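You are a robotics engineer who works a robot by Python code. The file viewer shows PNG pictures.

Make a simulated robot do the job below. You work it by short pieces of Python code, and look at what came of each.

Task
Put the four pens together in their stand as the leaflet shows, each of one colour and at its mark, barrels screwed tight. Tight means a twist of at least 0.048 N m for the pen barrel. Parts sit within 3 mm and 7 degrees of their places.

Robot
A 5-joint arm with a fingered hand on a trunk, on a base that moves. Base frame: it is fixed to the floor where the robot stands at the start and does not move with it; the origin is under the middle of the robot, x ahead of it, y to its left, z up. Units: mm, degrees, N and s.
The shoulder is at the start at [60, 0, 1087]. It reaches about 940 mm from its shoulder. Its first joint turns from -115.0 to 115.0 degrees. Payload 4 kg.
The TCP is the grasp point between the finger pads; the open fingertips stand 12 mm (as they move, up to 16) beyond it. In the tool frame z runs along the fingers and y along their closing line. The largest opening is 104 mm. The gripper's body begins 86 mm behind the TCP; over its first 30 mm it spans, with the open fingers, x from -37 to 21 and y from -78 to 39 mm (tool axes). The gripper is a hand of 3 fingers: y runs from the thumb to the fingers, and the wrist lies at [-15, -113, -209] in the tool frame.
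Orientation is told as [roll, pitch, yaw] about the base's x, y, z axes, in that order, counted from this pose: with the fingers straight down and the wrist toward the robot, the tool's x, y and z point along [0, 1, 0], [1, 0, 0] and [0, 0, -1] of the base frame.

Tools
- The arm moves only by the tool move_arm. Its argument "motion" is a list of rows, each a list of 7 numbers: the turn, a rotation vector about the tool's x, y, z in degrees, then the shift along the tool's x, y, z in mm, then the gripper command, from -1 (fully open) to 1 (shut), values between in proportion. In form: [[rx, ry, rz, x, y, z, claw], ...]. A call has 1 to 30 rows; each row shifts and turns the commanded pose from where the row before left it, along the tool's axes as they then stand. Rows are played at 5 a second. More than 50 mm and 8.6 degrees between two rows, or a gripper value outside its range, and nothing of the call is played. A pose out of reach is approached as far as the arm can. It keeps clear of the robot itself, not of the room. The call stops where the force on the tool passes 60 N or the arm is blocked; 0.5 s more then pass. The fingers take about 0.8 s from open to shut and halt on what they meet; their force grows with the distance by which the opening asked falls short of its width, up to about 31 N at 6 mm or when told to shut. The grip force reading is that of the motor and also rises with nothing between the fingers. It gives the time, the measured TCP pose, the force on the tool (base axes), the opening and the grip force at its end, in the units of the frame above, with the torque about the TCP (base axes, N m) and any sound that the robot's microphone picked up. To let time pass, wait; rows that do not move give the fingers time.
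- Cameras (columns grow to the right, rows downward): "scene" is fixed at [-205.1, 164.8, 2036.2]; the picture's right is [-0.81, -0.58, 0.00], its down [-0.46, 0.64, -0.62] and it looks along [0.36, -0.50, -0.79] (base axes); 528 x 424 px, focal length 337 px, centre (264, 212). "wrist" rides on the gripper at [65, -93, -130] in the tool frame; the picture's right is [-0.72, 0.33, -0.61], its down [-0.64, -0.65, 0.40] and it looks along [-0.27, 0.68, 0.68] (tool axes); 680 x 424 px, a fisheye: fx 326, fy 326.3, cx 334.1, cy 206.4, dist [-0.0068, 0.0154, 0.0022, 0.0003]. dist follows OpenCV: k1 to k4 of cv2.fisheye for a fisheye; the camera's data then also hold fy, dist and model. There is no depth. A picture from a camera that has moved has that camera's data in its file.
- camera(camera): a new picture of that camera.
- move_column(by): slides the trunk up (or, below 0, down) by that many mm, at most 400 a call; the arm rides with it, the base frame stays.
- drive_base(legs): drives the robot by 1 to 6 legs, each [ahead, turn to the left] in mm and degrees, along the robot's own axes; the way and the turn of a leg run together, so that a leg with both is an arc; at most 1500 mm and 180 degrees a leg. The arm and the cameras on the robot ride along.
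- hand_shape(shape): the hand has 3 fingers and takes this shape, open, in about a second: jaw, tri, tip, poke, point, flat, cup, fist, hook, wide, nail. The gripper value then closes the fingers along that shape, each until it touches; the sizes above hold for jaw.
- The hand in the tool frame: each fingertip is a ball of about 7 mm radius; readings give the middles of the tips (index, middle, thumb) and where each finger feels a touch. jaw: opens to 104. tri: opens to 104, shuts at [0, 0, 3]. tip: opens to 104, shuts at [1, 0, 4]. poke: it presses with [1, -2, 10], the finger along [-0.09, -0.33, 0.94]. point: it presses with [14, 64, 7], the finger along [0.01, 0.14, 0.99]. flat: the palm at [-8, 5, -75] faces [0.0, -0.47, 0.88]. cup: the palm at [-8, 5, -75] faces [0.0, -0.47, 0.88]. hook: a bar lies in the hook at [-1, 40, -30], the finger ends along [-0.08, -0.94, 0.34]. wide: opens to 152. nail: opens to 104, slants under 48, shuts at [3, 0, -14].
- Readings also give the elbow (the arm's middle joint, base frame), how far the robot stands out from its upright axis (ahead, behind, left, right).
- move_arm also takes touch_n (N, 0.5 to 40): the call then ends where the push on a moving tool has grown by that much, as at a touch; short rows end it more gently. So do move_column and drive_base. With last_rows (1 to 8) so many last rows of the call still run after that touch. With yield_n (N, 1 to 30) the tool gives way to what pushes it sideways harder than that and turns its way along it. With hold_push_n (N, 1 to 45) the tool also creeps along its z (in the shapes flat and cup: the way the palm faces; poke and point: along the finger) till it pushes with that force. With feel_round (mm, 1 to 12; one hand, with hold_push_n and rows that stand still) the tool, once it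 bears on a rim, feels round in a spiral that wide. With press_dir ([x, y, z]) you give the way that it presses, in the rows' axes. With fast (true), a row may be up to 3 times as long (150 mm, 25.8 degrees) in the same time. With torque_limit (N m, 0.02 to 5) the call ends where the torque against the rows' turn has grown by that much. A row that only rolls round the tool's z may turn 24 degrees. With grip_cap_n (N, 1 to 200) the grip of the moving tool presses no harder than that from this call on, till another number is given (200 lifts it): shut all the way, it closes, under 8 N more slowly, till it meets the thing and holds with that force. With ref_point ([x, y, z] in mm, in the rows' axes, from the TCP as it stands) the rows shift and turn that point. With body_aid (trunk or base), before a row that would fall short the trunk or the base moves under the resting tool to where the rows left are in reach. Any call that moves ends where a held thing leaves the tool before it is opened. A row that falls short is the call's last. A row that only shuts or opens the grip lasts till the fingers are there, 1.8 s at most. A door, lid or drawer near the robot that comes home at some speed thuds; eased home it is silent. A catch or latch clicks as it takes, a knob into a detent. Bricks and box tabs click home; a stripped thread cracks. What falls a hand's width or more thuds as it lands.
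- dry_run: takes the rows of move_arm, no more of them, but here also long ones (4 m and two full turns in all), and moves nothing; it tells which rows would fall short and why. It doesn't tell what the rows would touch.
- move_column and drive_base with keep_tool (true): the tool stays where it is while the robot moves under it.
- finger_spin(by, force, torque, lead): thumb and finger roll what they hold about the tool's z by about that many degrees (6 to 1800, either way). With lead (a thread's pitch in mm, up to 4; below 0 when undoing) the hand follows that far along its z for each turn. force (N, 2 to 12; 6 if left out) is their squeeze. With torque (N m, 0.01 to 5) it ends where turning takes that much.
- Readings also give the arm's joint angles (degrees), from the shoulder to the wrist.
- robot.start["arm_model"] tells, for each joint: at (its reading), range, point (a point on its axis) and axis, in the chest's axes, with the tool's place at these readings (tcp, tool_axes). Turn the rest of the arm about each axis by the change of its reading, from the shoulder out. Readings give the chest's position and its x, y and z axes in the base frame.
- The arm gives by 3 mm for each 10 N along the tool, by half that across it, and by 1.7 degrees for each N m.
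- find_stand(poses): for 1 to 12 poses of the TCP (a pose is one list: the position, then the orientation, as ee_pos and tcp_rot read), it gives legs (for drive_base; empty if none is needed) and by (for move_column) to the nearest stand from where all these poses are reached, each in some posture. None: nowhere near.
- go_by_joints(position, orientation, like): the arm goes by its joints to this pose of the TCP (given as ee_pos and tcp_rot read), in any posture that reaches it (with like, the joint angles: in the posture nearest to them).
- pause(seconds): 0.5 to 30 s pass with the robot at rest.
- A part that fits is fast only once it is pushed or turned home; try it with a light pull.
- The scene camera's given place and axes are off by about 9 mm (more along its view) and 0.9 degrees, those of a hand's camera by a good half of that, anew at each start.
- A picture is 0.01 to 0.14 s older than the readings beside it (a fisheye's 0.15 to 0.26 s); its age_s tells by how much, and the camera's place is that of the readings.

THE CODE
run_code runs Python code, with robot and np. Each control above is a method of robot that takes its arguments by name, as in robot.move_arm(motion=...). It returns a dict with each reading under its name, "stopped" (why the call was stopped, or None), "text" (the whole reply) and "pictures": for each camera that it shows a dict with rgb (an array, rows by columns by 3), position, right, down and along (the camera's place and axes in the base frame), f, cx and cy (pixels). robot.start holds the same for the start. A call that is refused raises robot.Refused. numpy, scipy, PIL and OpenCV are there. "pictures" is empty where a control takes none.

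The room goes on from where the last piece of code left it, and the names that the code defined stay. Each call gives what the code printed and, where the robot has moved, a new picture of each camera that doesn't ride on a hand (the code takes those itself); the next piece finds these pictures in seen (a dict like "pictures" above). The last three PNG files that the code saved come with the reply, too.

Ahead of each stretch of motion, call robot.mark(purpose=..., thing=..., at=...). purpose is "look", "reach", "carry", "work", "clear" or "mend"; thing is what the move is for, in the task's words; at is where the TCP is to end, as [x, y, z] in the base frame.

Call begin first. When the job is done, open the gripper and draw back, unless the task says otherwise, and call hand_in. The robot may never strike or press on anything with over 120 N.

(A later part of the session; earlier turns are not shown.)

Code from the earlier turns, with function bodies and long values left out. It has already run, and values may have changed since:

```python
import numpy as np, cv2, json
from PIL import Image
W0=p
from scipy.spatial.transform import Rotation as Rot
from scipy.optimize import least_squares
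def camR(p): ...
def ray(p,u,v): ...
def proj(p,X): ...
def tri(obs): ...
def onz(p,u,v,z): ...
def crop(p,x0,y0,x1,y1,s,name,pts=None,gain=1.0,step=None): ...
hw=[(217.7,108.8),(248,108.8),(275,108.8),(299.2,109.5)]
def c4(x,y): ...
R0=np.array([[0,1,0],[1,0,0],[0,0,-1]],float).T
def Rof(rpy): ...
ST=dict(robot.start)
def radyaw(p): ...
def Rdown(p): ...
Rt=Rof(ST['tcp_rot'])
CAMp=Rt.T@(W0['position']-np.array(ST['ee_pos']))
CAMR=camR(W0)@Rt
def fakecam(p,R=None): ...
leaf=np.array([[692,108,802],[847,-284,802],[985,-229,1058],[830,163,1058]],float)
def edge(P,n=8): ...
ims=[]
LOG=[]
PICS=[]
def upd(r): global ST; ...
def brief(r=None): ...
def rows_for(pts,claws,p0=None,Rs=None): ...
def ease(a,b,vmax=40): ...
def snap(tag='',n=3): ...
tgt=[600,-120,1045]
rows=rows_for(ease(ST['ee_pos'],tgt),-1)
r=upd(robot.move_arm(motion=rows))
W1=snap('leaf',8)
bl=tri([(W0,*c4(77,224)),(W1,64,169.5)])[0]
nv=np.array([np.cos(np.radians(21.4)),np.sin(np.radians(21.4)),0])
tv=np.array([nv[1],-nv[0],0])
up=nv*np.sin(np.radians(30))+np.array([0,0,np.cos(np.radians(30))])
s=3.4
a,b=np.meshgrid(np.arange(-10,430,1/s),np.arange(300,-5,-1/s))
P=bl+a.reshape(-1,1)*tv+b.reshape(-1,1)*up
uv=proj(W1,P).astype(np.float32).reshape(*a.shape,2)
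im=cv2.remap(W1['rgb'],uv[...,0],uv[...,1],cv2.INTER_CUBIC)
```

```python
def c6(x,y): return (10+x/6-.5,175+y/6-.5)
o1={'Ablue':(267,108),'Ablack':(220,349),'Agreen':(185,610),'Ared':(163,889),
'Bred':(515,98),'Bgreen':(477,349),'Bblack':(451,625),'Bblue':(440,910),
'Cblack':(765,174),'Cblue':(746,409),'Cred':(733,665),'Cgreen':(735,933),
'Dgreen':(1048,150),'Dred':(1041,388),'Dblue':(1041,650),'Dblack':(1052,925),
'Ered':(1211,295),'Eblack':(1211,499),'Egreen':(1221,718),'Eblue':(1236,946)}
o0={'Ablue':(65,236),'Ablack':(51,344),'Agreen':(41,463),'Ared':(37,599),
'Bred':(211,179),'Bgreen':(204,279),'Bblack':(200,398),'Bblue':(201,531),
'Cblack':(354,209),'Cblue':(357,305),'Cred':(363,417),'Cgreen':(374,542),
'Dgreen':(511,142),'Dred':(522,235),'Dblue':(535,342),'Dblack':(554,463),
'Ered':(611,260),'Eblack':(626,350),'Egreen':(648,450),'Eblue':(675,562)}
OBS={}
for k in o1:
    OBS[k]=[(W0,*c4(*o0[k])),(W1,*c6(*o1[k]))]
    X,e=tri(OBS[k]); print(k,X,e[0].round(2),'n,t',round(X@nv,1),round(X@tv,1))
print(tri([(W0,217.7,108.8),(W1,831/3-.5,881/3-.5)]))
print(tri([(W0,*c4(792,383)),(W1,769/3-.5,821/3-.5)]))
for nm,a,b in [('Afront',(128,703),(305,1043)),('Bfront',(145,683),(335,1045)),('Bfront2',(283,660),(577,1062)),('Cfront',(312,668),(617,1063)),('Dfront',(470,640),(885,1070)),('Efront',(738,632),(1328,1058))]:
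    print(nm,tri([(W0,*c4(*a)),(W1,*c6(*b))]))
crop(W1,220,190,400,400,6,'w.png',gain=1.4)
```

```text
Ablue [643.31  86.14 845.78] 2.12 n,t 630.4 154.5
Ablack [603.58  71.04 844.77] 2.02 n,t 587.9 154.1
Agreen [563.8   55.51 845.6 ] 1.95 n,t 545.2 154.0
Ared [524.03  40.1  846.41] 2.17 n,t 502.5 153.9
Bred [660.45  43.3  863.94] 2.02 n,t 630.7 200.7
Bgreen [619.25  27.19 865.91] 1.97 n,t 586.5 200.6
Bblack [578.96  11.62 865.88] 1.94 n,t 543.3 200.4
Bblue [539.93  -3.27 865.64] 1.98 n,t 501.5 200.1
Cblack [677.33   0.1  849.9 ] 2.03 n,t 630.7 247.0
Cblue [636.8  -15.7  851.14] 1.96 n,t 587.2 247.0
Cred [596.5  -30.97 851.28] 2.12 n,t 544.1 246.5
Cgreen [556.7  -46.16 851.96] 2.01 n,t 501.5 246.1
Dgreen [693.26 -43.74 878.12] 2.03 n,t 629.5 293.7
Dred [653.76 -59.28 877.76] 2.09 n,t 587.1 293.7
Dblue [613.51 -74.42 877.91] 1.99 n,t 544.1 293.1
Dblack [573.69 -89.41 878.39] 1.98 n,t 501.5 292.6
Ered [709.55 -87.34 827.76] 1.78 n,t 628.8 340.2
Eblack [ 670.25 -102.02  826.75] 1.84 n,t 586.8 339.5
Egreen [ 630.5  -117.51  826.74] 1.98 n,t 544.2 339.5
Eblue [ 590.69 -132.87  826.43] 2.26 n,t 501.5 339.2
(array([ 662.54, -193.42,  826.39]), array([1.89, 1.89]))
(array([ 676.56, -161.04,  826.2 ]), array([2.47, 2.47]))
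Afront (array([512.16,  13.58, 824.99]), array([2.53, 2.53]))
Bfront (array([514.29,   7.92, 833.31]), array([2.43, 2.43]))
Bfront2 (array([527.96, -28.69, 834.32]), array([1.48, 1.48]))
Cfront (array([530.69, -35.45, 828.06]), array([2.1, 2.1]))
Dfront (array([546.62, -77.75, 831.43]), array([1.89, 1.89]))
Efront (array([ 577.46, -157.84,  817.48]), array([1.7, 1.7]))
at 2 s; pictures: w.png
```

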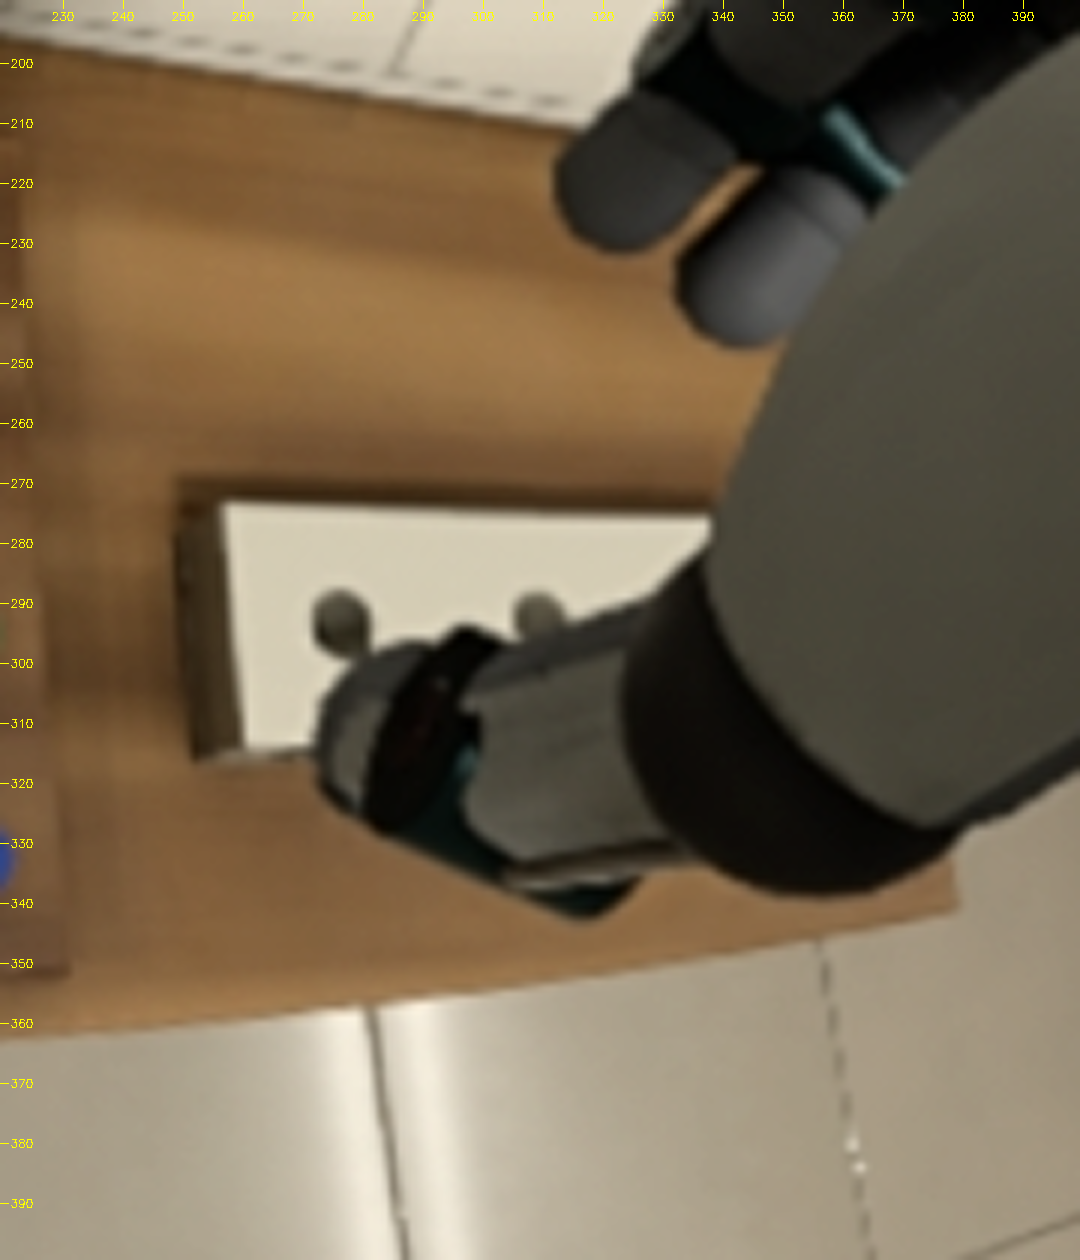

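```python
from scipy.ndimage import map_coordinates, gaussian_filter
def samp(im,uv):
    return np.stack([map_coordinates(im[...,c].astype(float),[uv[...,1],uv[...,0]],order=3,mode='nearest') for c in range(3)],-1)
def edgepts(im,uv,nrm,w=3,thr=6):
    s=np.arange(-w,w+.01,.1); P=uv[:,None,:]+s[None,:,None]*nrm[:,None,:]
    x0,y0=np.maximum(P.reshape(-1,2).min(0).astype(int)-6,0); x1,y1=P.reshape(-1,2).max(0).astype(int)+8
    v=samp(im[y0:y1,x0:x1],P-[x0,y0]); g=np.linalg.norm(v[:,6:]-v[:,:-6],axis=2)/.6; ss=s[3:-3]
    i=g.argmax(1); ok=(i>0)&(i<len(ss)-1)&(g.max(1)>thr)
    return (uv+ss[i][:,None]*nrm)[ok], g.max(1)[ok]
def fitball(p,u,v,r,a0,a1):
    for it in range(2):
        a=np.radians(np.linspace(a0,a1,40)); n=np.c_[np.cos(a),np.sin(a)]
        E,g=edgepts(p['rgb'],np.array([u,v])+r*n,n,2.5)
        f=least_squares(lambda q:np.hypot(*(E-q[:2]).T)-q[2],[u,v,r],loss='soft_l1',f_scale=.2); u,v,r=f.x
    return u,v,r,np.std(f.fun),len(E)
for p in (W0,W1):
    R=Rof(p['st']['tcp_rot']); print(R.T@(p['position']-np.array(p['st']['ee_pos'])),(camR(p)@R).round(4).ravel().tolist())
    print(proj(p,np.array(p['st']['ee_pos'])+np.array(p['st']['fingertips'])@R.T))
print(fitball(W1,323.3,220.3,11.3,40,215),fitball(W1,343.5,236,11.3,60,215))
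print(fitball(W1,289,313,17,140,260))
crop(W0,230,130,420,400,4,'w.png',gain=1.8,pts=proj(W0,np.array(W0['st']['ee_pos'])+np.array(W0['st']['fingertips'])@Rof(W0['st']['tcp_rot']).T))
crop(W1,230,130,420,400,4,'v.png',gain=1.8,pts=proj(W1,np.array(W1['st']['ee_pos'])+np.array(W1['st']['fingertips'])@Rof(W1['st']['tcp_rot']).T))
```

```text
[  66.62  -93.05 -131.24] [-0.7197, 0.3262, -0.6127, -0.6399, -0.6541, 0.4034, -0.2692, 0.6825, 0.6795]
[[350.19 197.22]
 [368.72 212.99]
 [282.53 372.43]]
[  65.98  -94.45 -130.26] [-0.719, 0.3253, -0.6142, -0.64, -0.6544, 0.4027, -0.2709, 0.6826, 0.6788]
[[334.51 229.5 ]
 [355.45 244.25]
 [309.14 315.08]]
(np.float64(323.27424488297976), np.float64(220.26156942806224), np.float64(11.630250502877002), np.float64(0.20386073810267374), 40) (np.float64(343.3381564038784), np.float64(236.4178914926731), np.float64(11.417817548684983), np.float64(0.19327130709912466), 39)
(np.float64(288.9495543721793), np.float64(313.8906541864178), np.float64(17.20130537853968), np.float64(0.43269465055649164), 40)
at 2 s; pictures: w.png, v.png
```

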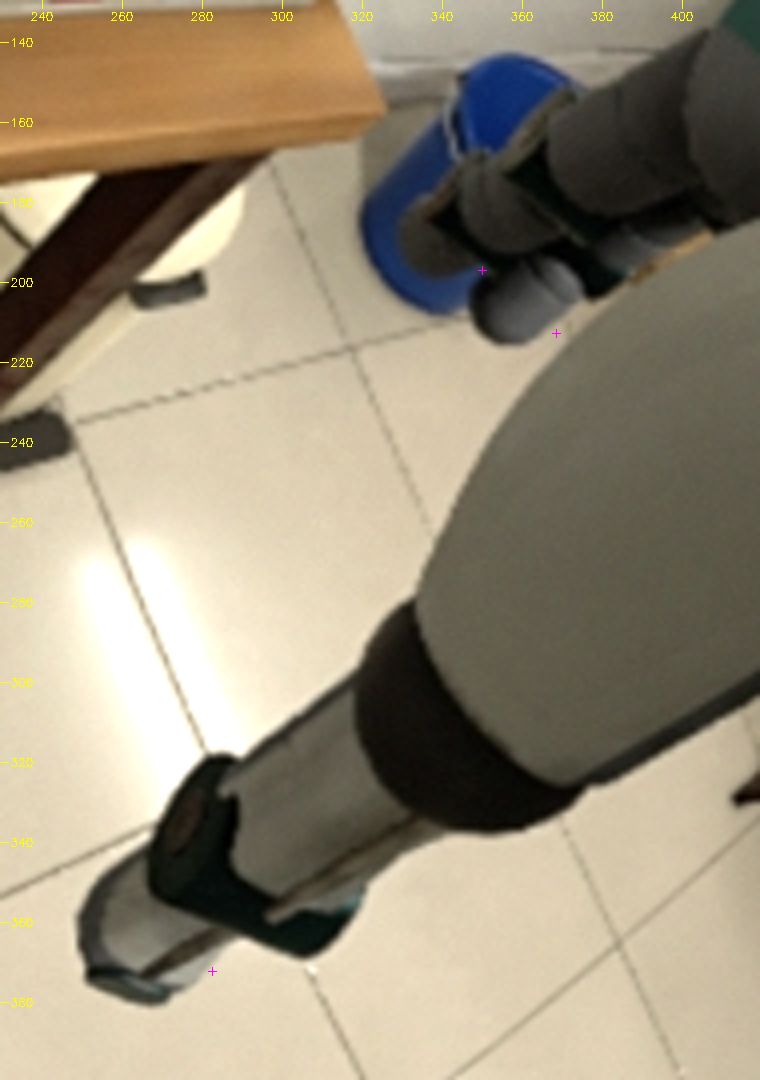

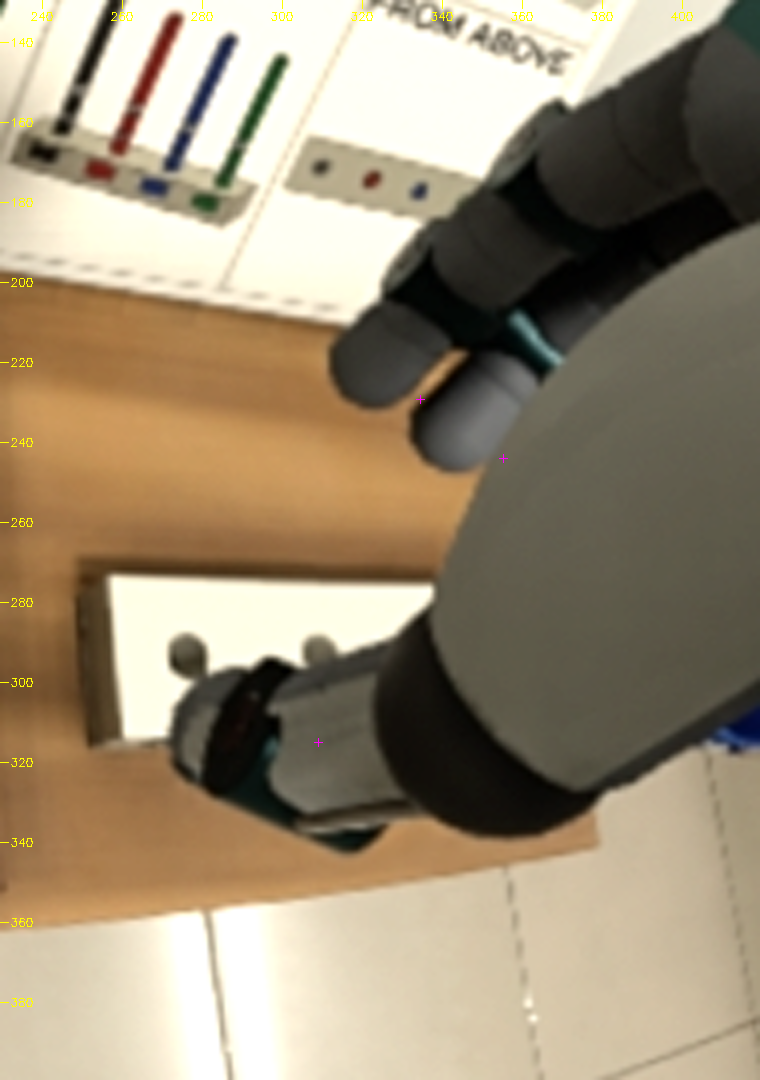

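```python
print(fitball(W0,338.5,189,10,70,220),fitball(W0,357.5,205.5,10.3,60,215))
CAMp0=np.array([65.5,-93.3,-130.4])
M=(camR(W0)@Rof(W0['st']['tcp_rot'])+camR(W1)@Rof(W1['st']['tcp_rot']))/2
U,_,Vt=np.linalg.svd(M); CAMR0=U@Vt
def toolpose(p):
    M=camR(p);U,_,Vt=np.linalg.svd(M);M=U@Vt
    R=M.T@CAMR0; return p['position']-R@CAMp0,R
def corr(p,m):
    t,R=toolpose(p); q=dict(p); q['position']=t+R@(CAMp0+m[:3])
    q['right'],q['down'],q['along']=CAMR0@Rot.from_rotvec(m[3:6],degrees=True).as_matrix().T@R.T; return q
TIPS=[(W1,0,*fitball(W1,323.3,220.3,11.3,40,215)[:3]),(W1,1,*fitball(W1,343.5,236,11.3,60,215)[:3]),(W0,0,*fitball(W0,338.5,189,10,70,220)[:3]),(W0,1,*fitball(W0,357.5,205.5,10.3,60,215)[:3])]
OBS['h0']=[(W0,217.7,108.8),(W1,220+341/6-.5,190+623/6-.5)]
def BA(usetips=True):
    keys=list(OBS); X0=np.array([tri(OBS[k])[0] for k in keys])
    def res(x):
        m=x[:6]; X=x[6:].reshape(-1,3); r=[m[:3]/4,m[3:]/.4]; C={}
        for k,Xk in zip(keys,X):
            for p,u,v in OBS[k]:
                if id(p) not in C: C[id(p)]=corr(p,m)
                r.append((proj(C[id(p)],Xk)-[u,v])/.5)
        if usetips:
            for p,i,u,v,rad in TIPS:
                t,R=toolpose(p); r.append((proj(corr(p,m),t+R@np.array(p['st']['fingertips'][i]))-[u,v])/1.0)
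        return np.concatenate(r)
    f=least_squares(res,np.r_[np.zeros(6),X0.ravel()]); cov=np.linalg.inv(f.jac.T@f.jac)
    print('m',f.x[:6],'sd',np.sqrt(np.diag(cov))[:6],'rms',f.fun.std(),f.fun[-8:])
    return f.x[:6],dict(zip(keys,f.x[6:].reshape(-1,3)))
m_,P_=BA(False); print(P_['Ablack'],P_['h0'])
mm,PT=BA(True)
for k in PT: print(k,PT[k])
```

```text
(np.float64(338.85127404054987), np.float64(188.71013098601347), np.float64(10.261354562434448), np.float64(0.3466439912041882), 40) (np.float64(357.17711215158664), np.float64(205.5161048594027), np.float64(10.479883697668097), np.float64(0.20224390433045214), 40)
m [-4.14 -4.09  0.02  0.1  -0.09 -0.55] sd [3.46 3.46 4.   0.34 0.28 0.3 ] rms 0.25075706962095107 [-0.43  0.06  0.38  0.   -0.09  0.02  0.08  0.  ]
[596.64  70.78 843.12] [ 657.11 -193.08  826.84]
m [-6.33 -5.69 -5.45 -0.16 -0.24 -0.3 ] sd [1.27 2.09 2.35 0.32 0.26 0.11] rms 0.3826118980982436 [-0.78  1.47 -0.07  0.19  0.57 -0.37  0.59 -1.39]
Ablue [636.75  83.52 847.69]
Ablack [596.57  67.91 847.06]
Agreen [556.45  51.92 848.26]
Ared [516.44  36.15 849.39]
Bred [654.03  40.33 866.62]
Bgreen [612.44  23.8  868.93]
Bblack [571.86   7.86 869.18]
Bblue [532.63  -7.35 869.18]
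Cblack [670.94  -3.26 853.24]
Cblue [630.15 -19.39 854.71]
Cred [589.67 -34.94 855.03]
Cgreen [549.73 -50.43 855.85]
Dgreen [686.7  -47.15 882.47]
Dred [647.09 -62.95 882.24]
Dblue [606.79 -78.36 882.46]
Dblack [566.95 -93.6  882.96]
Ered [703.23 -91.1  832.33]
Eblack [ 663.9  -106.02  831.35]
Egreen [ 624.14 -121.74  831.34]
Eblue [ 584.35 -137.35  830.94]
h0 [ 656.12 -197.36  832.09]
at 2 s; pictures: none, as the robot has not moved
```

```python
def claw(w): return float(np.clip(1-2*w/104,-1,1))
def bez(P,vmax=40,nmin=2):
    P=[np.array(p,float) for p in P]; n=len(P)-1
    from math import comb
    s=np.linspace(0,1,400); C=sum(comb(n,i)*(s**i*(1-s)**(n-i))[:,None]*P[i] for i in range(n+1))
    L=np.r_[0,np.cumsum(np.linalg.norm(np.diff(C,axis=0),axis=1))]
    N=max(nmin,int(np.ceil(1.5*L[-1]/vmax))); u=np.linspace(0,1,N+1)[1:]; u=(3*u**2-2*u**3)*L[-1]
    return [np.array([np.interp(a,L,C[:,j]) for j in range(3)]) for a in u]
def camtcp(p): return toolpose(p)[0]
tgt=np.array([597,70,920.])
robot.mark(purpose='reach',thing='black cap',at=[597,70,842])
pts=bez([ST['ee_pos'],[597,60,1000],tgt])
r=upd(robot.move_arm(motion=rows_for(pts,claw(36)))); brief(); print(ST['fingertips'])
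W2=snap('overAblack',5); print(camtcp(W2),camtcp(W1),camtcp(W0))
crop(W2,60,130,420,424,4,'w.png',gain=1.6,pts=proj(corr(W2,mm),list(PT.values())))
```

```text
t 4.6 pos [596.2, 68.5, 917.0] rot [-0.2, 0.0, 6.0] F [0.2, -1.0, 0.2] T [0.0, 0.0, -0.01] w 34.5 ff 0.0 stop None
[[6.3, 24.9, 4.0], [-10.6, 24.7, 4.1], [0.0, -25.7, 3.5]]
[595.16  69.45 917.19] [ 599.87 -118.5  1045.44] [ 390.41 -198.79 1020.07]
at 5 s; pictures: scene, w.png
```

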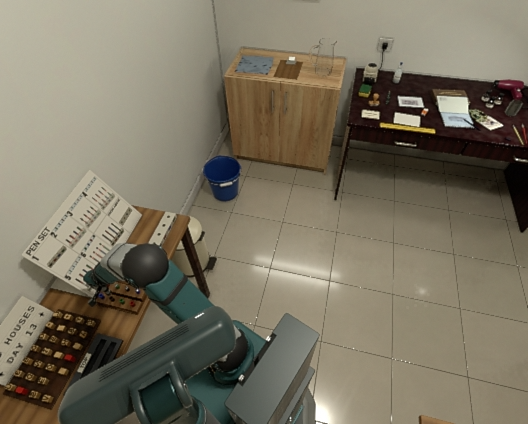

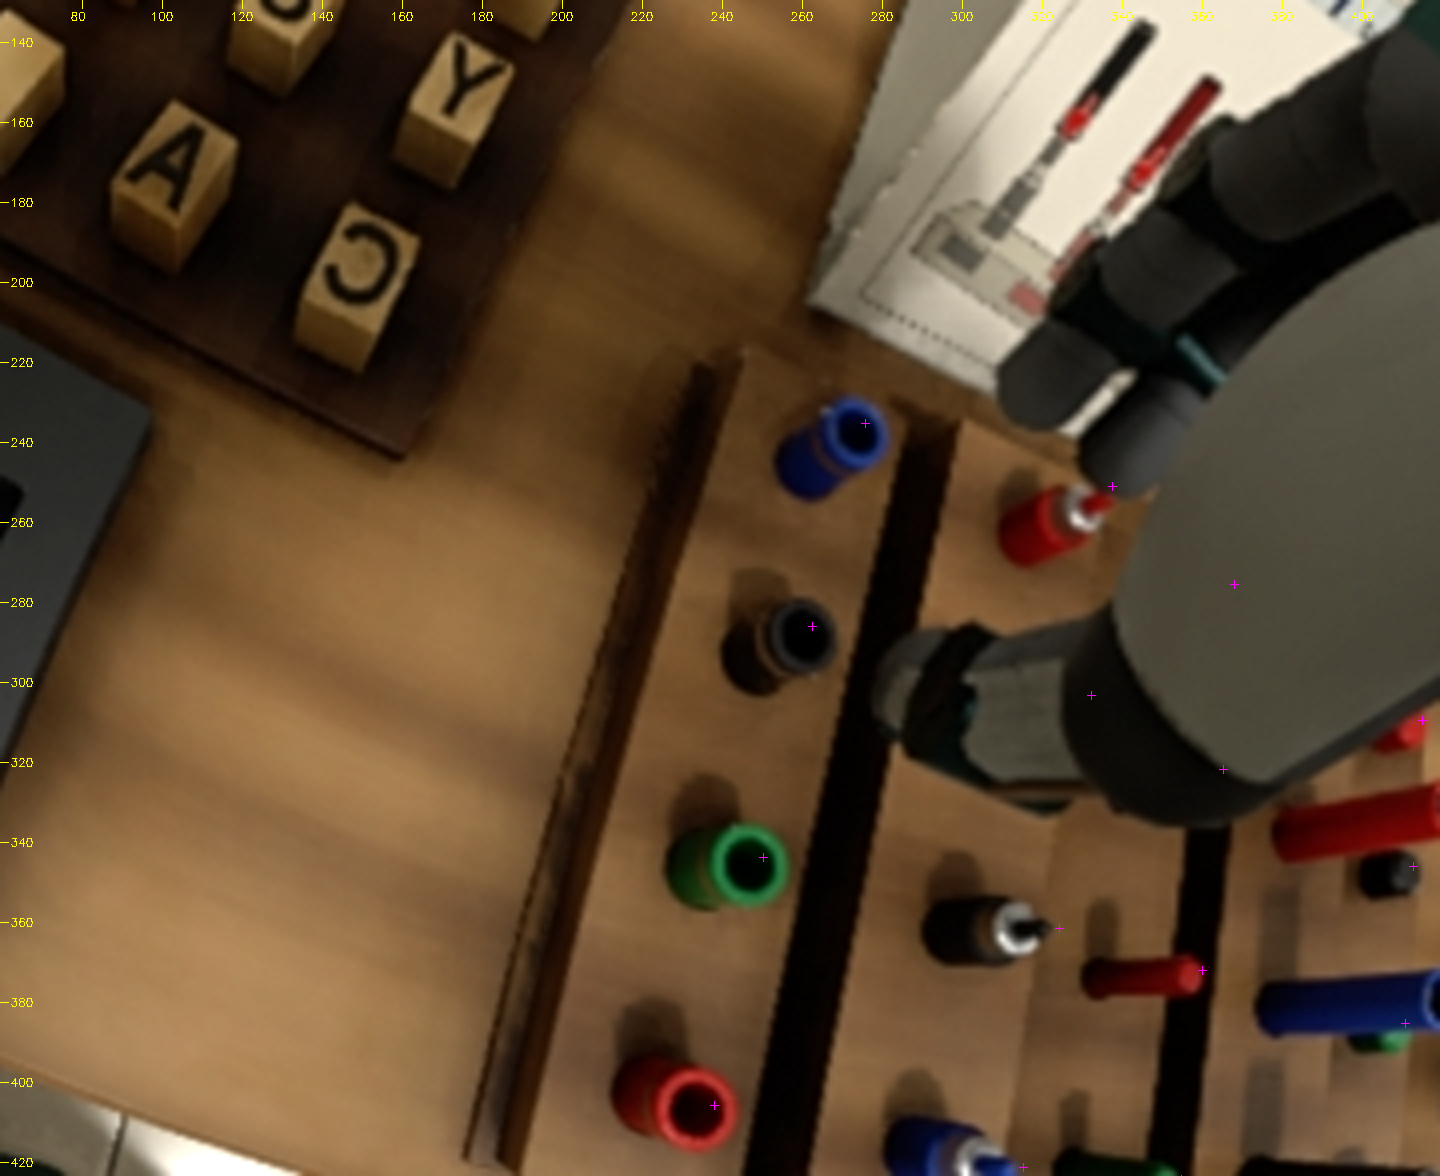

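```python
def cc(x,y,x0,y0,s): return (x0+x/s-.5,y0+y/s-.5)
crop(W2,200,215,450,424,6,'w.png',gain=1.9)
crop(W2,200,0,450,215,6,'v.png',gain=1.2)
def fitring(p,u,v,z,r,a0=0,a1=360,w=1.6,m=None,fixr=False):
    q=corr(p,mm if m is None else m); c=onz(q,u,v,z)
    for it in range(3):
        a=np.radians(np.linspace(a0,a1,48,endpoint=False)); d=np.c_[np.cos(a),np.sin(a),0*a]
        uv=proj(q,c+r*d); n=proj(q,c+(r+.1)*d)-uv; n/=np.linalg.norm(n,axis=1)[:,None]
        E,g=edgepts(p['rgb'],uv,n,w,3)
        if len(E)<8: return None
        X=np.array([onz(q,*e,z) for e in E])
        f=least_squares(lambda k:np.hypot(*(X[:,:2]-k[:2]).T)-(r if fixr else k[2]),[c[0],c[1],r],loss='cauchy',f_scale=.15)
        c=np.r_[f.x[:2],z]; r=r if fixr else f.x[2]
    return proj(q,c),c,r,np.std(f.fun),len(E)
for k,pt in {'Ablue':(856,432),'Ablack':(801,636),'Agreen':(749,865),'Ared':(696,1110)}.items():
    u=cc(*pt,60,130,4); print(k,u,fitring(W2,*u,846,4.7))
for k in ['Ablue','Ablack','Agreen','Ared','Dgreen','Dred','Dblue','Dblack']:
    print(k,OBS[k][1][1:],fitring(W1,*OBS[k][1][1:],PT[k][2],4.7,w=1.3))
print(fitring(W1,*OBS['h0'][1][1:],830,7))
for h in hw: print(fitring(W0,*h,830,7))
```

```text
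Ablue (273.5, 237.5) (array([273.85, 237.43]), array([635.1,  83.5, 846. ]), np.float64(4.5948245608971705), np.float64(0.14444315829953694), 48)
Ablack (259.75, 288.5) (array([260.82, 288.52]), array([594.69,  67.77, 846.  ]), np.float64(4.82080189752702), np.float64(0.16640203479598958), 44)
Agreen (246.75, 345.75) (array([247.03, 345.79]), array([554.57,  52.36, 846.  ]), np.float64(4.699880812206768), np.float64(0.08165439906575099), 48)
Ared (233.5, 407.0) (array([233.71, 407.12]), array([514.54,  36.84, 846.  ]), np.float64(4.740399138956141), np.float64(0.09094502226455212), 48)
Ablue (54.0, 192.5) (array([ 53.87, 192.85]), array([636.3 ,  83.58, 847.69]), np.float64(4.647237655325119), np.float64(0.12312375542835602), 48)
Ablack (46.166666666666664, 232.66666666666666) (array([ 46.02, 232.78]), array([596.38,  68.05, 847.06]), np.float64(4.811941439132787), np.float64(0.14806583949914495), 47)
Agreen (40.33333333333333, 276.1666666666667) (array([ 40.06, 276.49]), array([556.04,  52.02, 848.26]), np.float64(4.6458593964623685), np.float64(0.08691652650160869), 48)
Ared (36.66666666666667, 322.66666666666663) (array([ 36.79, 323.07]), array([516.09,  36.07, 849.39]), np.float64(4.68526540770548), np.float64(0.0939594438215308), 48)
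Dgreen (184.16666666666666, 199.5) (array([184.77, 199.79]), array([686.75, -47.87, 882.47]), np.float64(5.06630192524708), np.float64(0.22491167002464796), 48)
Dred (183.0, 239.16666666666669) (array([183.16, 239.53]), array([646.81, -63.19, 882.24]), np.float64(5.098753286741181), np.float64(0.21993494435005892), 48)
Dblue (183.0, 282.8333333333333) (array([183.24, 283.15]), array([606.62, -78.71, 882.46]), np.float64(4.956127904286918), np.float64(0.1560436613128305), 48)
Dblack (184.83333333333334, 328.66666666666663) (array([185.59, 329.06]), array([566.88, -94.4 , 882.96]), np.float64(5.552254092842841), np.float64(0.3068814090375397), 45)
(array([276.5 , 293.64]), array([ 656.62, -198.55,  830.  ]), np.float64(7.188867916060624), np.float64(0.3242011273306642), 47)
(array([217.64, 108.95]), array([ 657.91, -198.05,  830.  ]), np.float64(7.285778183237507), np.float64(0.2616072248121611), 48)
(array([248.04, 108.78]), array([ 676.72, -245.19,  830.  ]), np.float64(6.688579855983376), np.float64(0.3414033655702912), 48)
(array([274.98, 109.  ]), array([ 695.5 , -291.83,  830.  ]), np.float64(6.910753953365646), np.float64(0.4123382868293418), 48)
(array([299.1 , 109.73]), array([ 714.04, -338.75,  830.  ]), np.float64(6.825567646558872), np.float64(0.41387222389712763), 48)
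at 5 s; pictures: w.png, v.png
```

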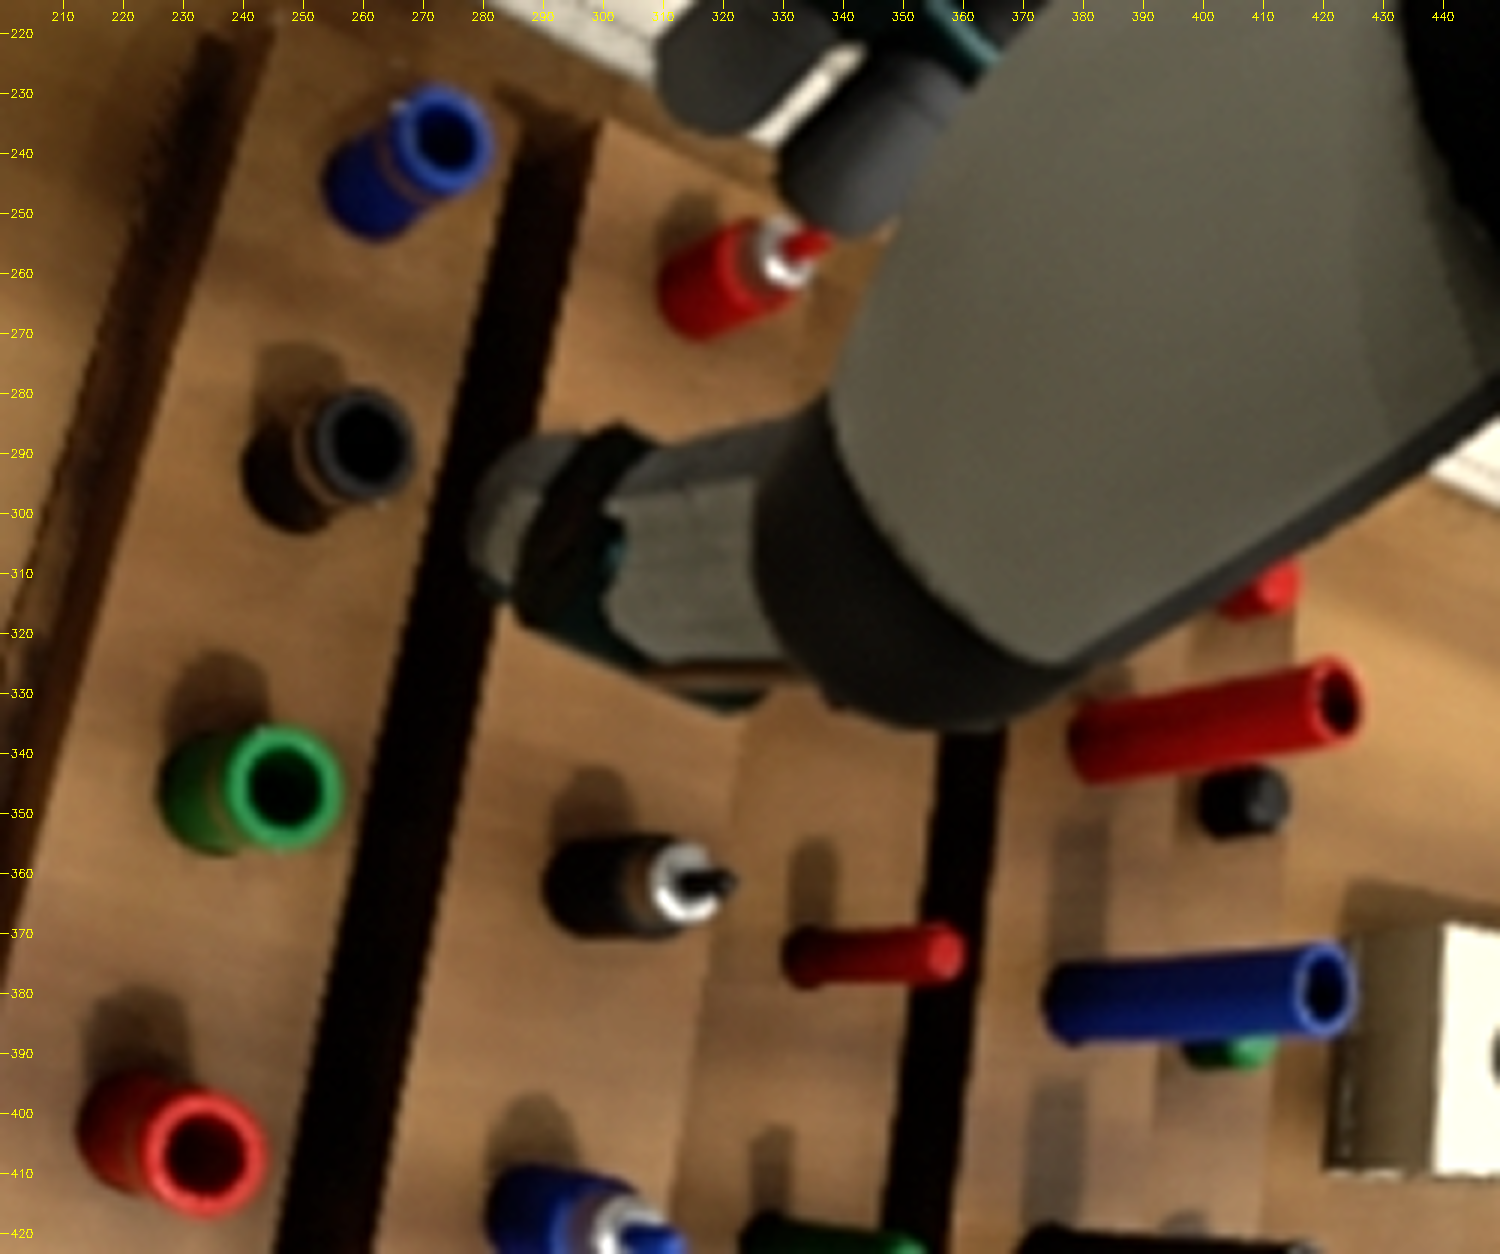

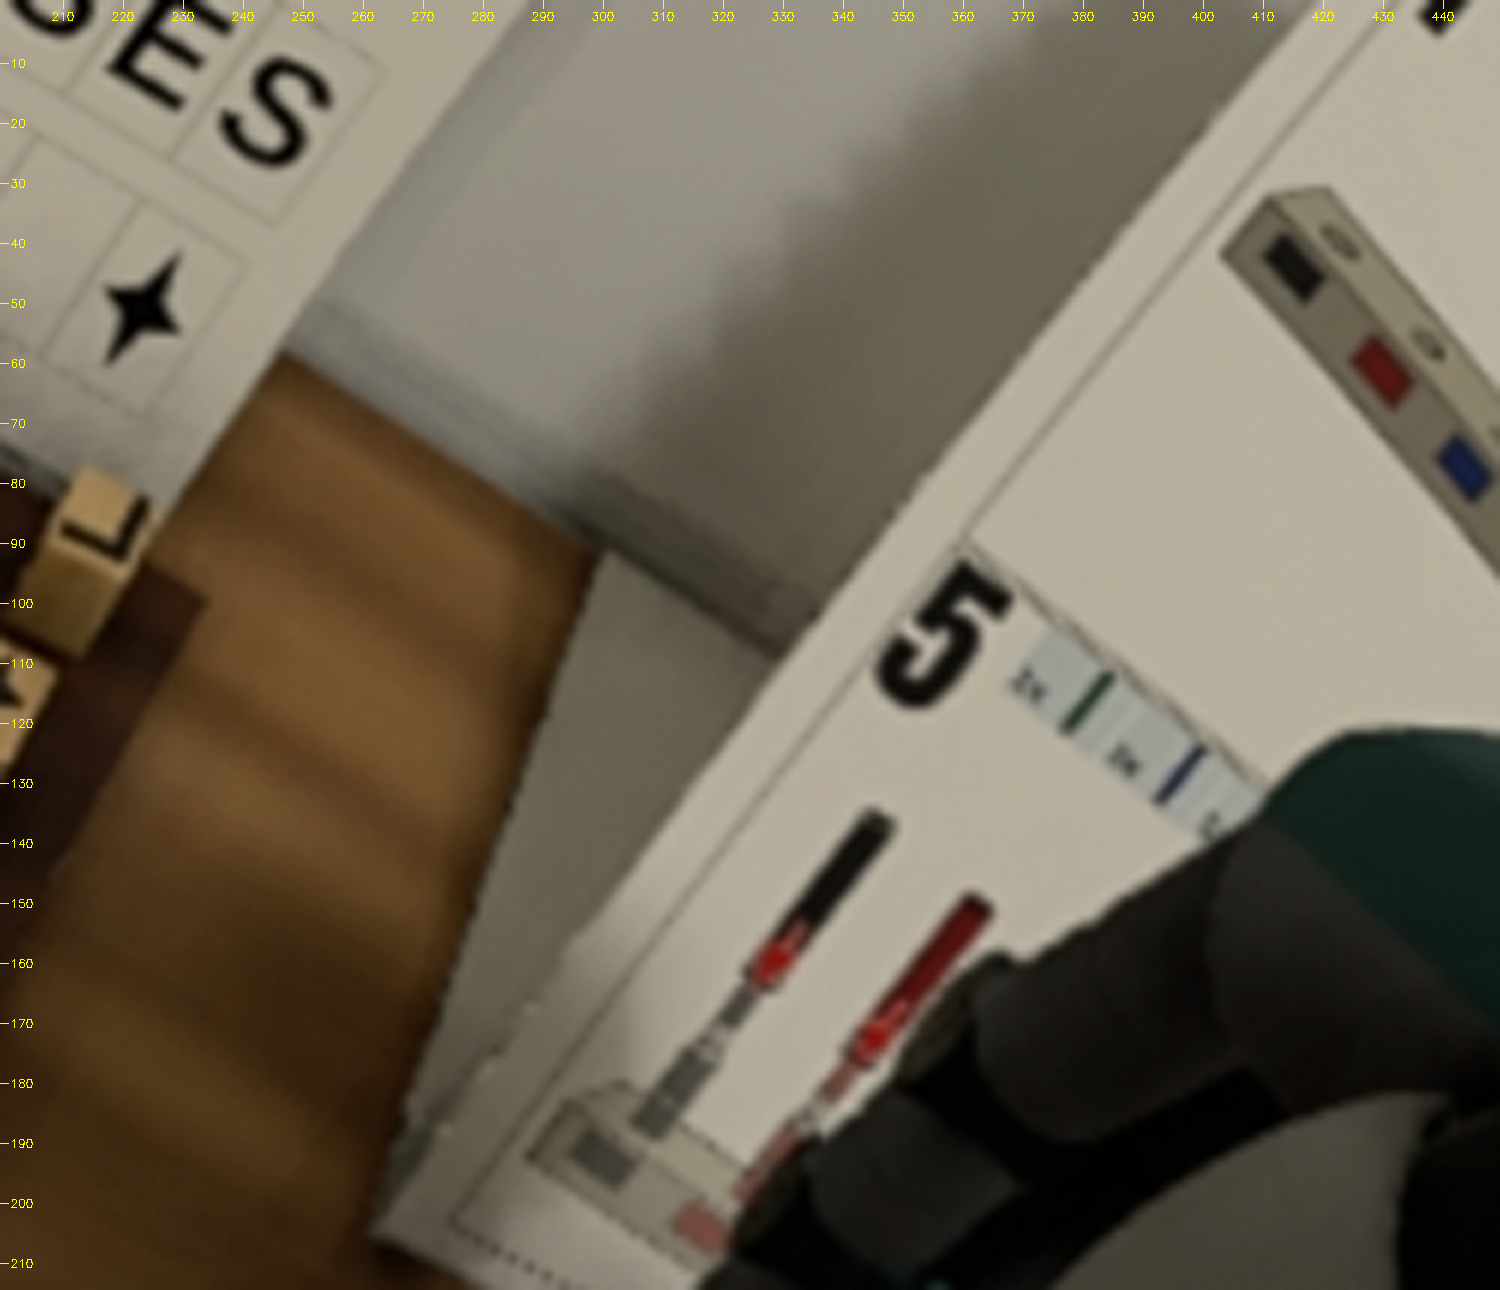

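```python
for k,pt in {'Ablue':(856,432),'Ablack':(801,636),'Agreen':(749,865),'Ared':(696,1110)}.items():
    OBS[k].append((W2,*fitring(W2,*cc(*pt,60,130,4),846,4.7)[0]))
    OBS[k][1]=(W1,*fitring(W1,*OBS[k][1][1:],PT[k][2],4.7,w=1.3)[0])
for k,pt in {'Bred':(822,238),'Bblack':(724,882),'Cred':(944,953),'Dred':(1338,703),'Dblue':(1324,989),'Ered':(1280,584),'Eblack':(1266,798)}.items():
    OBS[k].append((W2,*cc(*pt,200,215,6)))
OBS['leafbl']=[(W0,*c4(77,224)),(W1,64,169.5),(W2,*cc(371,1238,200,0,6))]
OBS['stand_bl']=[(W0,*c4(792,383)),(W1,*cc(222,501,220,190,6)),(W2,*cc(1446,925,200,215,6))]
OBS['stand_fl']=[(W0,*c4(826,500)),(W1,*cc(245,748,220,190,6)),(W2,*cc(1436,1172,200,215,6))]
TIPS+=[(W2,0,*fitball(W2,320.3,225,11.7,40,215)[:3]),(W2,1,*fitball(W2,341,242,11.5,60,215)[:3])]
def corr(p,m):
    t,R=toolpose(p)
    if 'dp' in p: t=t+p['dp'][:3]; R=Rot.from_rotvec(p['dp'][3:],degrees=True).as_matrix()@R
    q=dict(p); q['position']=t+R@(CAMp0+m[:3])
    q['right'],q['down'],q['along']=CAMR0@Rot.from_rotvec(m[3:6],degrees=True).as_matrix().T@R.T; return q
def tipproj(p,m,X):
    q=dict(p); q['position']=CAMp0+m[:3]; q['right'],q['down'],q['along']=CAMR0@Rot.from_rotvec(m[3:6],degrees=True).as_matrix().T
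    return q if X is None else proj(q,X)
def BA(usetips=True,sp=.4,sr=.05,verbose=True):
    keys=list(OBS); X0=np.array([PT[k] if k in PT else tri(OBS[k])[0] for k in keys])
    pics=[]; 
    for k in keys:
        for o in OBS[k]:
            if not any(o[0] is q for q in pics): pics.append(o[0])
    idx=[[ (i,o[1],o[2]) for i,k in enumerate(keys) for o in OBS[k] if o[0] is p] for p in pics]; idx=[np.array(a) for a in idx]
    n=len(pics); groups=[[i for i,k in enumerate(keys) if k[0]==g] for g in 'ABCDEh']
    def res(x):
        m=x[:6]; D=x[6:6+6*n].reshape(-1,6); X=x[6+6*n:].reshape(-1,3); r=[m[:3]/4,m[3:]/.4,(D[:,:3]/sp).ravel(),(D[:,3:]/sr).ravel()]
        for p,d,a in zip(pics,D,idx):
            p['dp']=d; r.append(((proj(corr(p,m),X[a[:,0].astype(int)])-a[:,1:])/.35).ravel())
        for g in groups:
            if len(g)>1: r.append((X[g,2]-X[g,2].mean())/.2)
        if usetips:
            for p,i,u,v,rad in TIPS: r.append((tipproj(p,m,p['st']['fingertips'][i])-[u,v])/1.0)
        return np.concatenate(r)
    f=least_squares(res,np.r_[np.zeros(6+6*n),X0.ravel()],loss='soft_l1',f_scale=2); res(f.x); cov=np.linalg.inv(f.jac.T@f.jac)
    if verbose:
        print('m',f.x[:6],'sd',np.sqrt(np.diag(cov))[:6],'rms',f.fun.std().round(2),'max',abs(f.fun).max().round(1))
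        print(f.x[6:6+6*n].reshape(-1,6))
        print('tips',np.array([tipproj(p,f.x[:6],p['st']['fingertips'][i])-[u,v] for p,i,u,v,rad in TIPS]).ravel())
    return f.x[:6],dict(zip(keys,f.x[6+6*n:].reshape(-1,3)))
m_,P_=BA(False); print(P_['Ablack'],P_['h0'])
mm,PT=BA(True)
for k in PT: print(k,PT[k])
```

```text
m [-10.32  -1.28  -0.01  -0.12  -0.36  -0.22] sd [2.11 2.11 4.   0.18 0.12 0.27] rms 0.56 max 2.6
[[-0.24  0.05  0.04  0.01 -0.01 -0.01]
 [ 0.29  0.03 -0.25 -0.01  0.01 -0.03]
 [-0.05 -0.08  0.21 -0.01 -0.    0.04]]
tips [-3.39 -1.83 -1.79 -2.4  -1.17 -4.64 -0.47 -4.98 -1.66 -6.33 -1.4  -4.48]
[600.35  63.05 838.54] [ 660.78 -205.23  822.1 ]
m [-7.88 -1.61 -1.7  -0.15 -0.4  -0.47] sd [0.83 1.49 1.5  0.18 0.12 0.12] rms 0.63 max 2.4
[[-0.37 -0.07  0.02  0.01 -0.01 -0.01]
 [ 0.26  0.26 -0.31  0.    0.01 -0.03]
 [ 0.09 -0.18  0.28 -0.01 -0.01  0.05]]
tips [-1.58  2.41 -0.31  1.62  0.42 -0.35  0.86 -0.87  0.18 -2.08  0.11 -0.46]
Ablue [640.75  81.69 840.59]
Ablack [600.15  65.7  840.57]
Agreen [559.85  49.92 840.6 ]
Ared [519.59  34.03 840.63]
Bred [657.65  37.69 860.94]
Bgreen [617.07  21.76 860.94]
Bblack [576.66   5.91 860.85]
Bblue [536.5   -9.92 860.97]
Cblack [675.08  -5.8  847.03]
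Cblue [634.86 -21.98 847.07]
Cred [594.26 -37.72 847.07]
Cgreen [554.05 -53.54 847.13]
Dgreen [692.07 -49.83 875.19]
Dred [651.73 -65.97 875.2 ]
Dblue [611.36 -81.55 875.16]
Dblack [571.45 -97.16 875.23]
Ered [709.01 -94.65 823.96]
Eblack [ 669.13 -109.38  823.86]
Egreen [ 628.93 -125.48  823.89]
Eblue [ 588.65 -141.29  823.88]
h0 [ 661.61 -201.9   824.49]
leafbl [687.05 103.76 798.15]
stand_bl [ 675.87 -169.54  823.99]
stand_fl [ 628.73 -188.12  823.79]
at 5 s; pictures: none, as the robot has not moved
```

```python
import re,time
def drytips(row):
    t=robot.dry_run(motion=[row])['text']; m=re.search(r'\(base frame\): (\[\[.*?\]\])',t)
    return (np.array(json.loads(m.group(1))) if m else None),t
t0=time.time()
print(drytips([0,0,0,0,0,0,0])); print(time.time()-t0)
print(drytips([0,0,0,0,0,-3000,0])); print(time.time()-t0)
print(robot.dry_run(motion=[[0,0,0,0,0,0,0]]))
for p in (W0,W1,W2):
    t,R=toolpose(p); print(t,p['st']['ee_pos'],Rot.from_matrix(R@R0.T).as_euler('xyz',degrees=True),p['st']['tcp_rot'],p['st']['joint angles'],radyaw(t))
```

```text
(array([[620.,  78., 915.],
       [622.,  61., 915.],
       [571.,  67., 916.]]), 'every row is in reach\nfingertips at the last pose, as now bent (base frame): [[620.0, 78.0, 915.0], [622.0, 61.0, 915.0], [571.0, 67.0, 916.0]]')
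0.14694952964782715
Traceback (most recent call last):
  File "code14", line 8, in <module>
    print(drytips([0,0,0,0,0,-3000,0])); print(time.time()-t0)
          ~~~~~~~^^^^^^^^^^^^^^^^^^^^^
  File "code14", line 4, in drytips
    t=robot.dry_run(motion=[row])['text']; m=re.search(r'\(base frame\): (\[\[.*?\]\])',t)
      ~~~~~~~~~~~~~^^^^^^^^^^^^^^
Refused: -3000 is not a number from -1500 to 1500
at 5 s; pictures: scene
```

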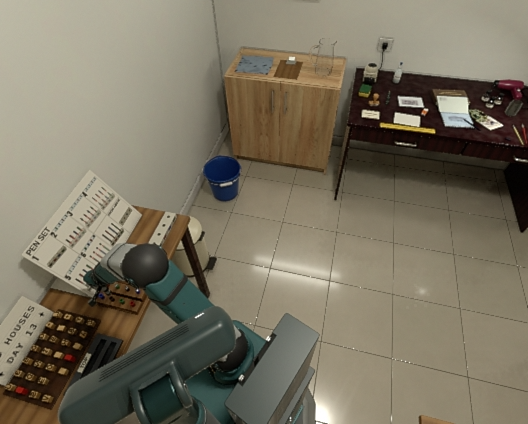

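```python
t0=time.time()
print(drytips([0,0,0,0,0,-1400,0])); print(time.time()-t0)
print(drytips([0,0,0,0,1400,0,0])); print(time.time()-t0)
print(drytips([0,0,180,0,0,0,0])); print(time.time()-t0)
for i in range(3): print(drytips([0,0,0,0,0,0,0])[0].ravel())
for p in (W0,W1,W2):
    t,R=toolpose(p); print(t,p['st']['ee_pos'],Rot.from_matrix(R@R0.T).as_euler('xyz',degrees=True),p['st']['tcp_rot'],p['st']['joint angles'],radyaw(t))
```

```text
(array([[ 621.,   83., 2315.],
       [ 623.,   66., 2315.],
       [ 572.,   72., 2316.]]), 'would fall short: row 1 (row 1: the arm is stretched; short by 889.0 mm and 0.0 degrees; no clear posture reaches the last pose from here; with body_aid the robot looks for a place from which the rows are in reach)\nfingertips at the last pose, as now bent (base frame): [[621.0, 83.0, 2315.0], [623.0, 66.0, 2315.0], [572.0, 72.0, 2316.0]]')
0.6642076969146729
(array([[2013.,  222.,  914.],
       [2014.,  205.,  914.],
       [1964.,  211.,  915.]]), 'would fall short: row 1 (row 1: the arm is stretched; short by 1133.0 mm and 0.0 degrees; no clear posture reaches the last pose from here; with body_aid the robot looks for a place from which the rows are in reach)\nfingertips at the last pose, as now bent (base frame): [[2013.0, 222.0, 914.0], [2014.0, 205.0, 914.0], [1964.0, 211.0, 915.0]]')
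1.284266471862793
(array([[572.,  61., 915.],
       [570.,  78., 915.],
       [621.,  72., 916.]]), "would fall short: row 1 (row 1: the arm can't take that pose from this posture; short by 2.0 mm and 178.0 degrees; no clear posture reaches the last pose from here; with body_aid the robot looks for a place from which the rows are in reach)\nfingertips at the last pose, as now bent (base frame): [[572.0, 61.0, 915.0], [570.0, 78.0, 915.0], [621.0, 72.0, 916.0]]")
2.074505090713501
[620.  78. 915. 622.  61. 915. 571.  67. 916.]
[620.  78. 915. 622.  61. 915. 571.  67. 916.]
[620.  78. 915. 622.  61. 915. 571.  67. 916.]
[ 390.41 -198.79 1020.07] [389.5, -199.7, 1019.3] [  0.45   0.01 -33.98] [0.4, 0.0, -34.0] [33.4, -10.4, 0.0, 140.4, 0.0, 13.1, 0.8] -33.37362930028476
[ 599.87 -118.5  1045.44] [600.9, -119.1, 1045.5] [  0.25  -0.01 -14.32] [0.3, 0.0, -14.3] [14.0, 14.0, 0.0, 107.3, 0.0, 21.8, 0.4] -14.00044695929561
[595.16  69.45 917.19] [596.2, 68.5, 917.0] [-0.14 -0.15  6.06] [-0.2, 0.0, 6.0] [-5.7, 24.6, 0.0, 116.5, 0.0, 1.8, -0.4] 5.754737764272882
at 5 s; pictures: scene
```

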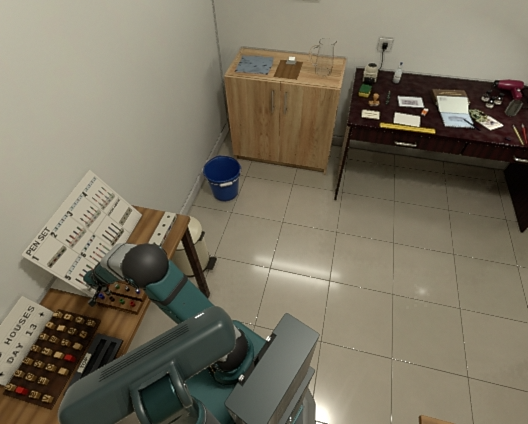

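```python
rng=np.random.default_rng(0)
def getcmd(n=8,verbose=False,big=True):
    rows=[];obs=[]
    for i in range(n):
        rv=Rot.random(random_state=int(rng.integers(1e9))).as_rotvec(degrees=True)
        sh=rng.uniform(-1,1,3)*(900 if (i%2 and big) else 3)
        row=[*map(float,rv),*map(float,sh),0.0]; T,_=drytips(row)
        if T is not None: rows.append(row);obs.append(T)
    rows=np.array(rows);obs=np.array(obs); Rm=Rof(ST['tcp_rot']); F0=np.array(ST['fingertips'])
    def res(x):
        R=Rot.from_rotvec(x[3:6],degrees=True).as_matrix()@Rm; F=x[6:].reshape(-1,3)
        return np.concatenate([(x[:3]+R@r[3:6]+F@(R@Rot.from_rotvec(r[:3],degrees=True).as_matrix()).T-o).ravel() for r,o in zip(rows,obs)])
    f=least_squares(res,np.r_[ST['ee_pos'],0,0,0,F0.ravel()])
    R=Rot.from_rotvec(f.x[3:6],degrees=True).as_matrix()@Rm
    if verbose: print('cmd',f.x[:3],Rot.from_matrix(R@R0.T).as_euler('xyz',degrees=True),'tips',f.x[6:],'rms',f.fun.std().round(2))
    return f.x[:3],R,f.x[6:].reshape(-1,3)
t0=time.time()
for i in range(2): CP,CR,FT=getcmd(12,True)
print(ST['fingertips'],time.time()-t0)
```

```text
cmd [595.83  69.19 919.17] [-0.23  0.05  5.91] tips [  6.06  25.03   3.92 -11.03  24.89   4.05  -0.18 -24.99   2.98] rms 0.3
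cmd [595.9   69.24 919.18] [-0.23  0.06  5.91] tips [  5.81  24.99   3.91 -11.09  24.87   3.98  -0.02 -25.     2.94] rms 0.27
[[6.3, 24.9, 4.0], [-10.6, 24.7, 4.1], [0.0, -25.7, 3.5]] 13.065113306045532
at 5 s; pictures: scene
```

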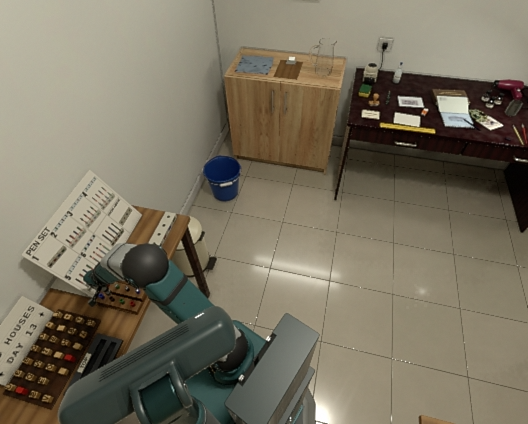

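```python
W2['st']['fingertips']=FT.tolist(); W1['st']['fingertips']=[[6,27.8,3.95],[-11,27.8,4],[0,-27.8,3]]; W0['st']['fingertips']=[[6,59,3.3],[-11,59,3.7],[0,-59.5,2]]
mm,PT=BA(True); print(PT['Ablack'])
CMD_OK=True
def sync(n=10,verbose=True):
    global CP,CR,FT,CMD_OK
    CP,CR,FT=getcmd(n,verbose); CMD_OK=True
def go(pts,claws,**kw):
    global CP,CR,CMD_OK
    if not CMD_OK: sync(verbose=False)
    rows=rows_for(pts,claws,CP,CR)
    r=upd(robot.move_arm(motion=rows,**kw))
    CP=np.array(pts[-1],float); CR=Rdown(CP)
    if r['stopped'] or any(k in kw for k in ('hold_push_n','yield_n')): CMD_OK=False
    brief(); return r
def tcpfor(X,off):
    p=np.array(X,float)
    for i in range(3): p=np.array(X,float)-Rdown(p)@np.array(off,float)
    return p
g=tcpfor(PT['Ablack'],[-2.5,1.3,0]); print(g)
r=go(ease(CP,[g[0],g[1],860],25),claw(30))
W3=snap('overAblack2',5); print(CP,camtcp(W3)); sync()
crop(W3,200,170,400,380,6,'w.png',gain=1.9,pts=proj(corr(W3,mm),list(PT.values())))
```

```text
m [-7.97 -1.46 -1.87 -0.14 -0.39 -0.46] sd [0.84 1.5  1.51 0.18 0.12 0.12] rms 0.62 max 2.6
[[-0.38 -0.06  0.01  0.01 -0.01 -0.  ]
 [ 0.27  0.25 -0.3  -0.    0.01 -0.03]
 [ 0.08 -0.18  0.29 -0.01 -0.01  0.04]]
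tips [-1.46  0.68 -1.04  2.58  0.7  -0.85  0.14 -0.36  0.63 -1.56  0.61 -0.09]
[600.27  65.65 840.69]
[598.73  68.01 840.69]
t 5.8 pos [599.8, 68.4, 860.2] rot [0.0, 0.0, 5.5] F [-0.3, 0.5, 0.2] T [0.01, -0.01, 0.07] w 29.2 ff 0.1 stop None
[598.73  68.01 860.  ] [599.08  67.49 860.08]
cmd [598.6   68.11 860.09] [ 0.01 -0.01  5.57] tips [  6.17  21.84   3.97 -10.9   21.9    4.14   0.01 -22.96   2.94] rms 0.26
at 6 s; pictures: scene, w.png
```

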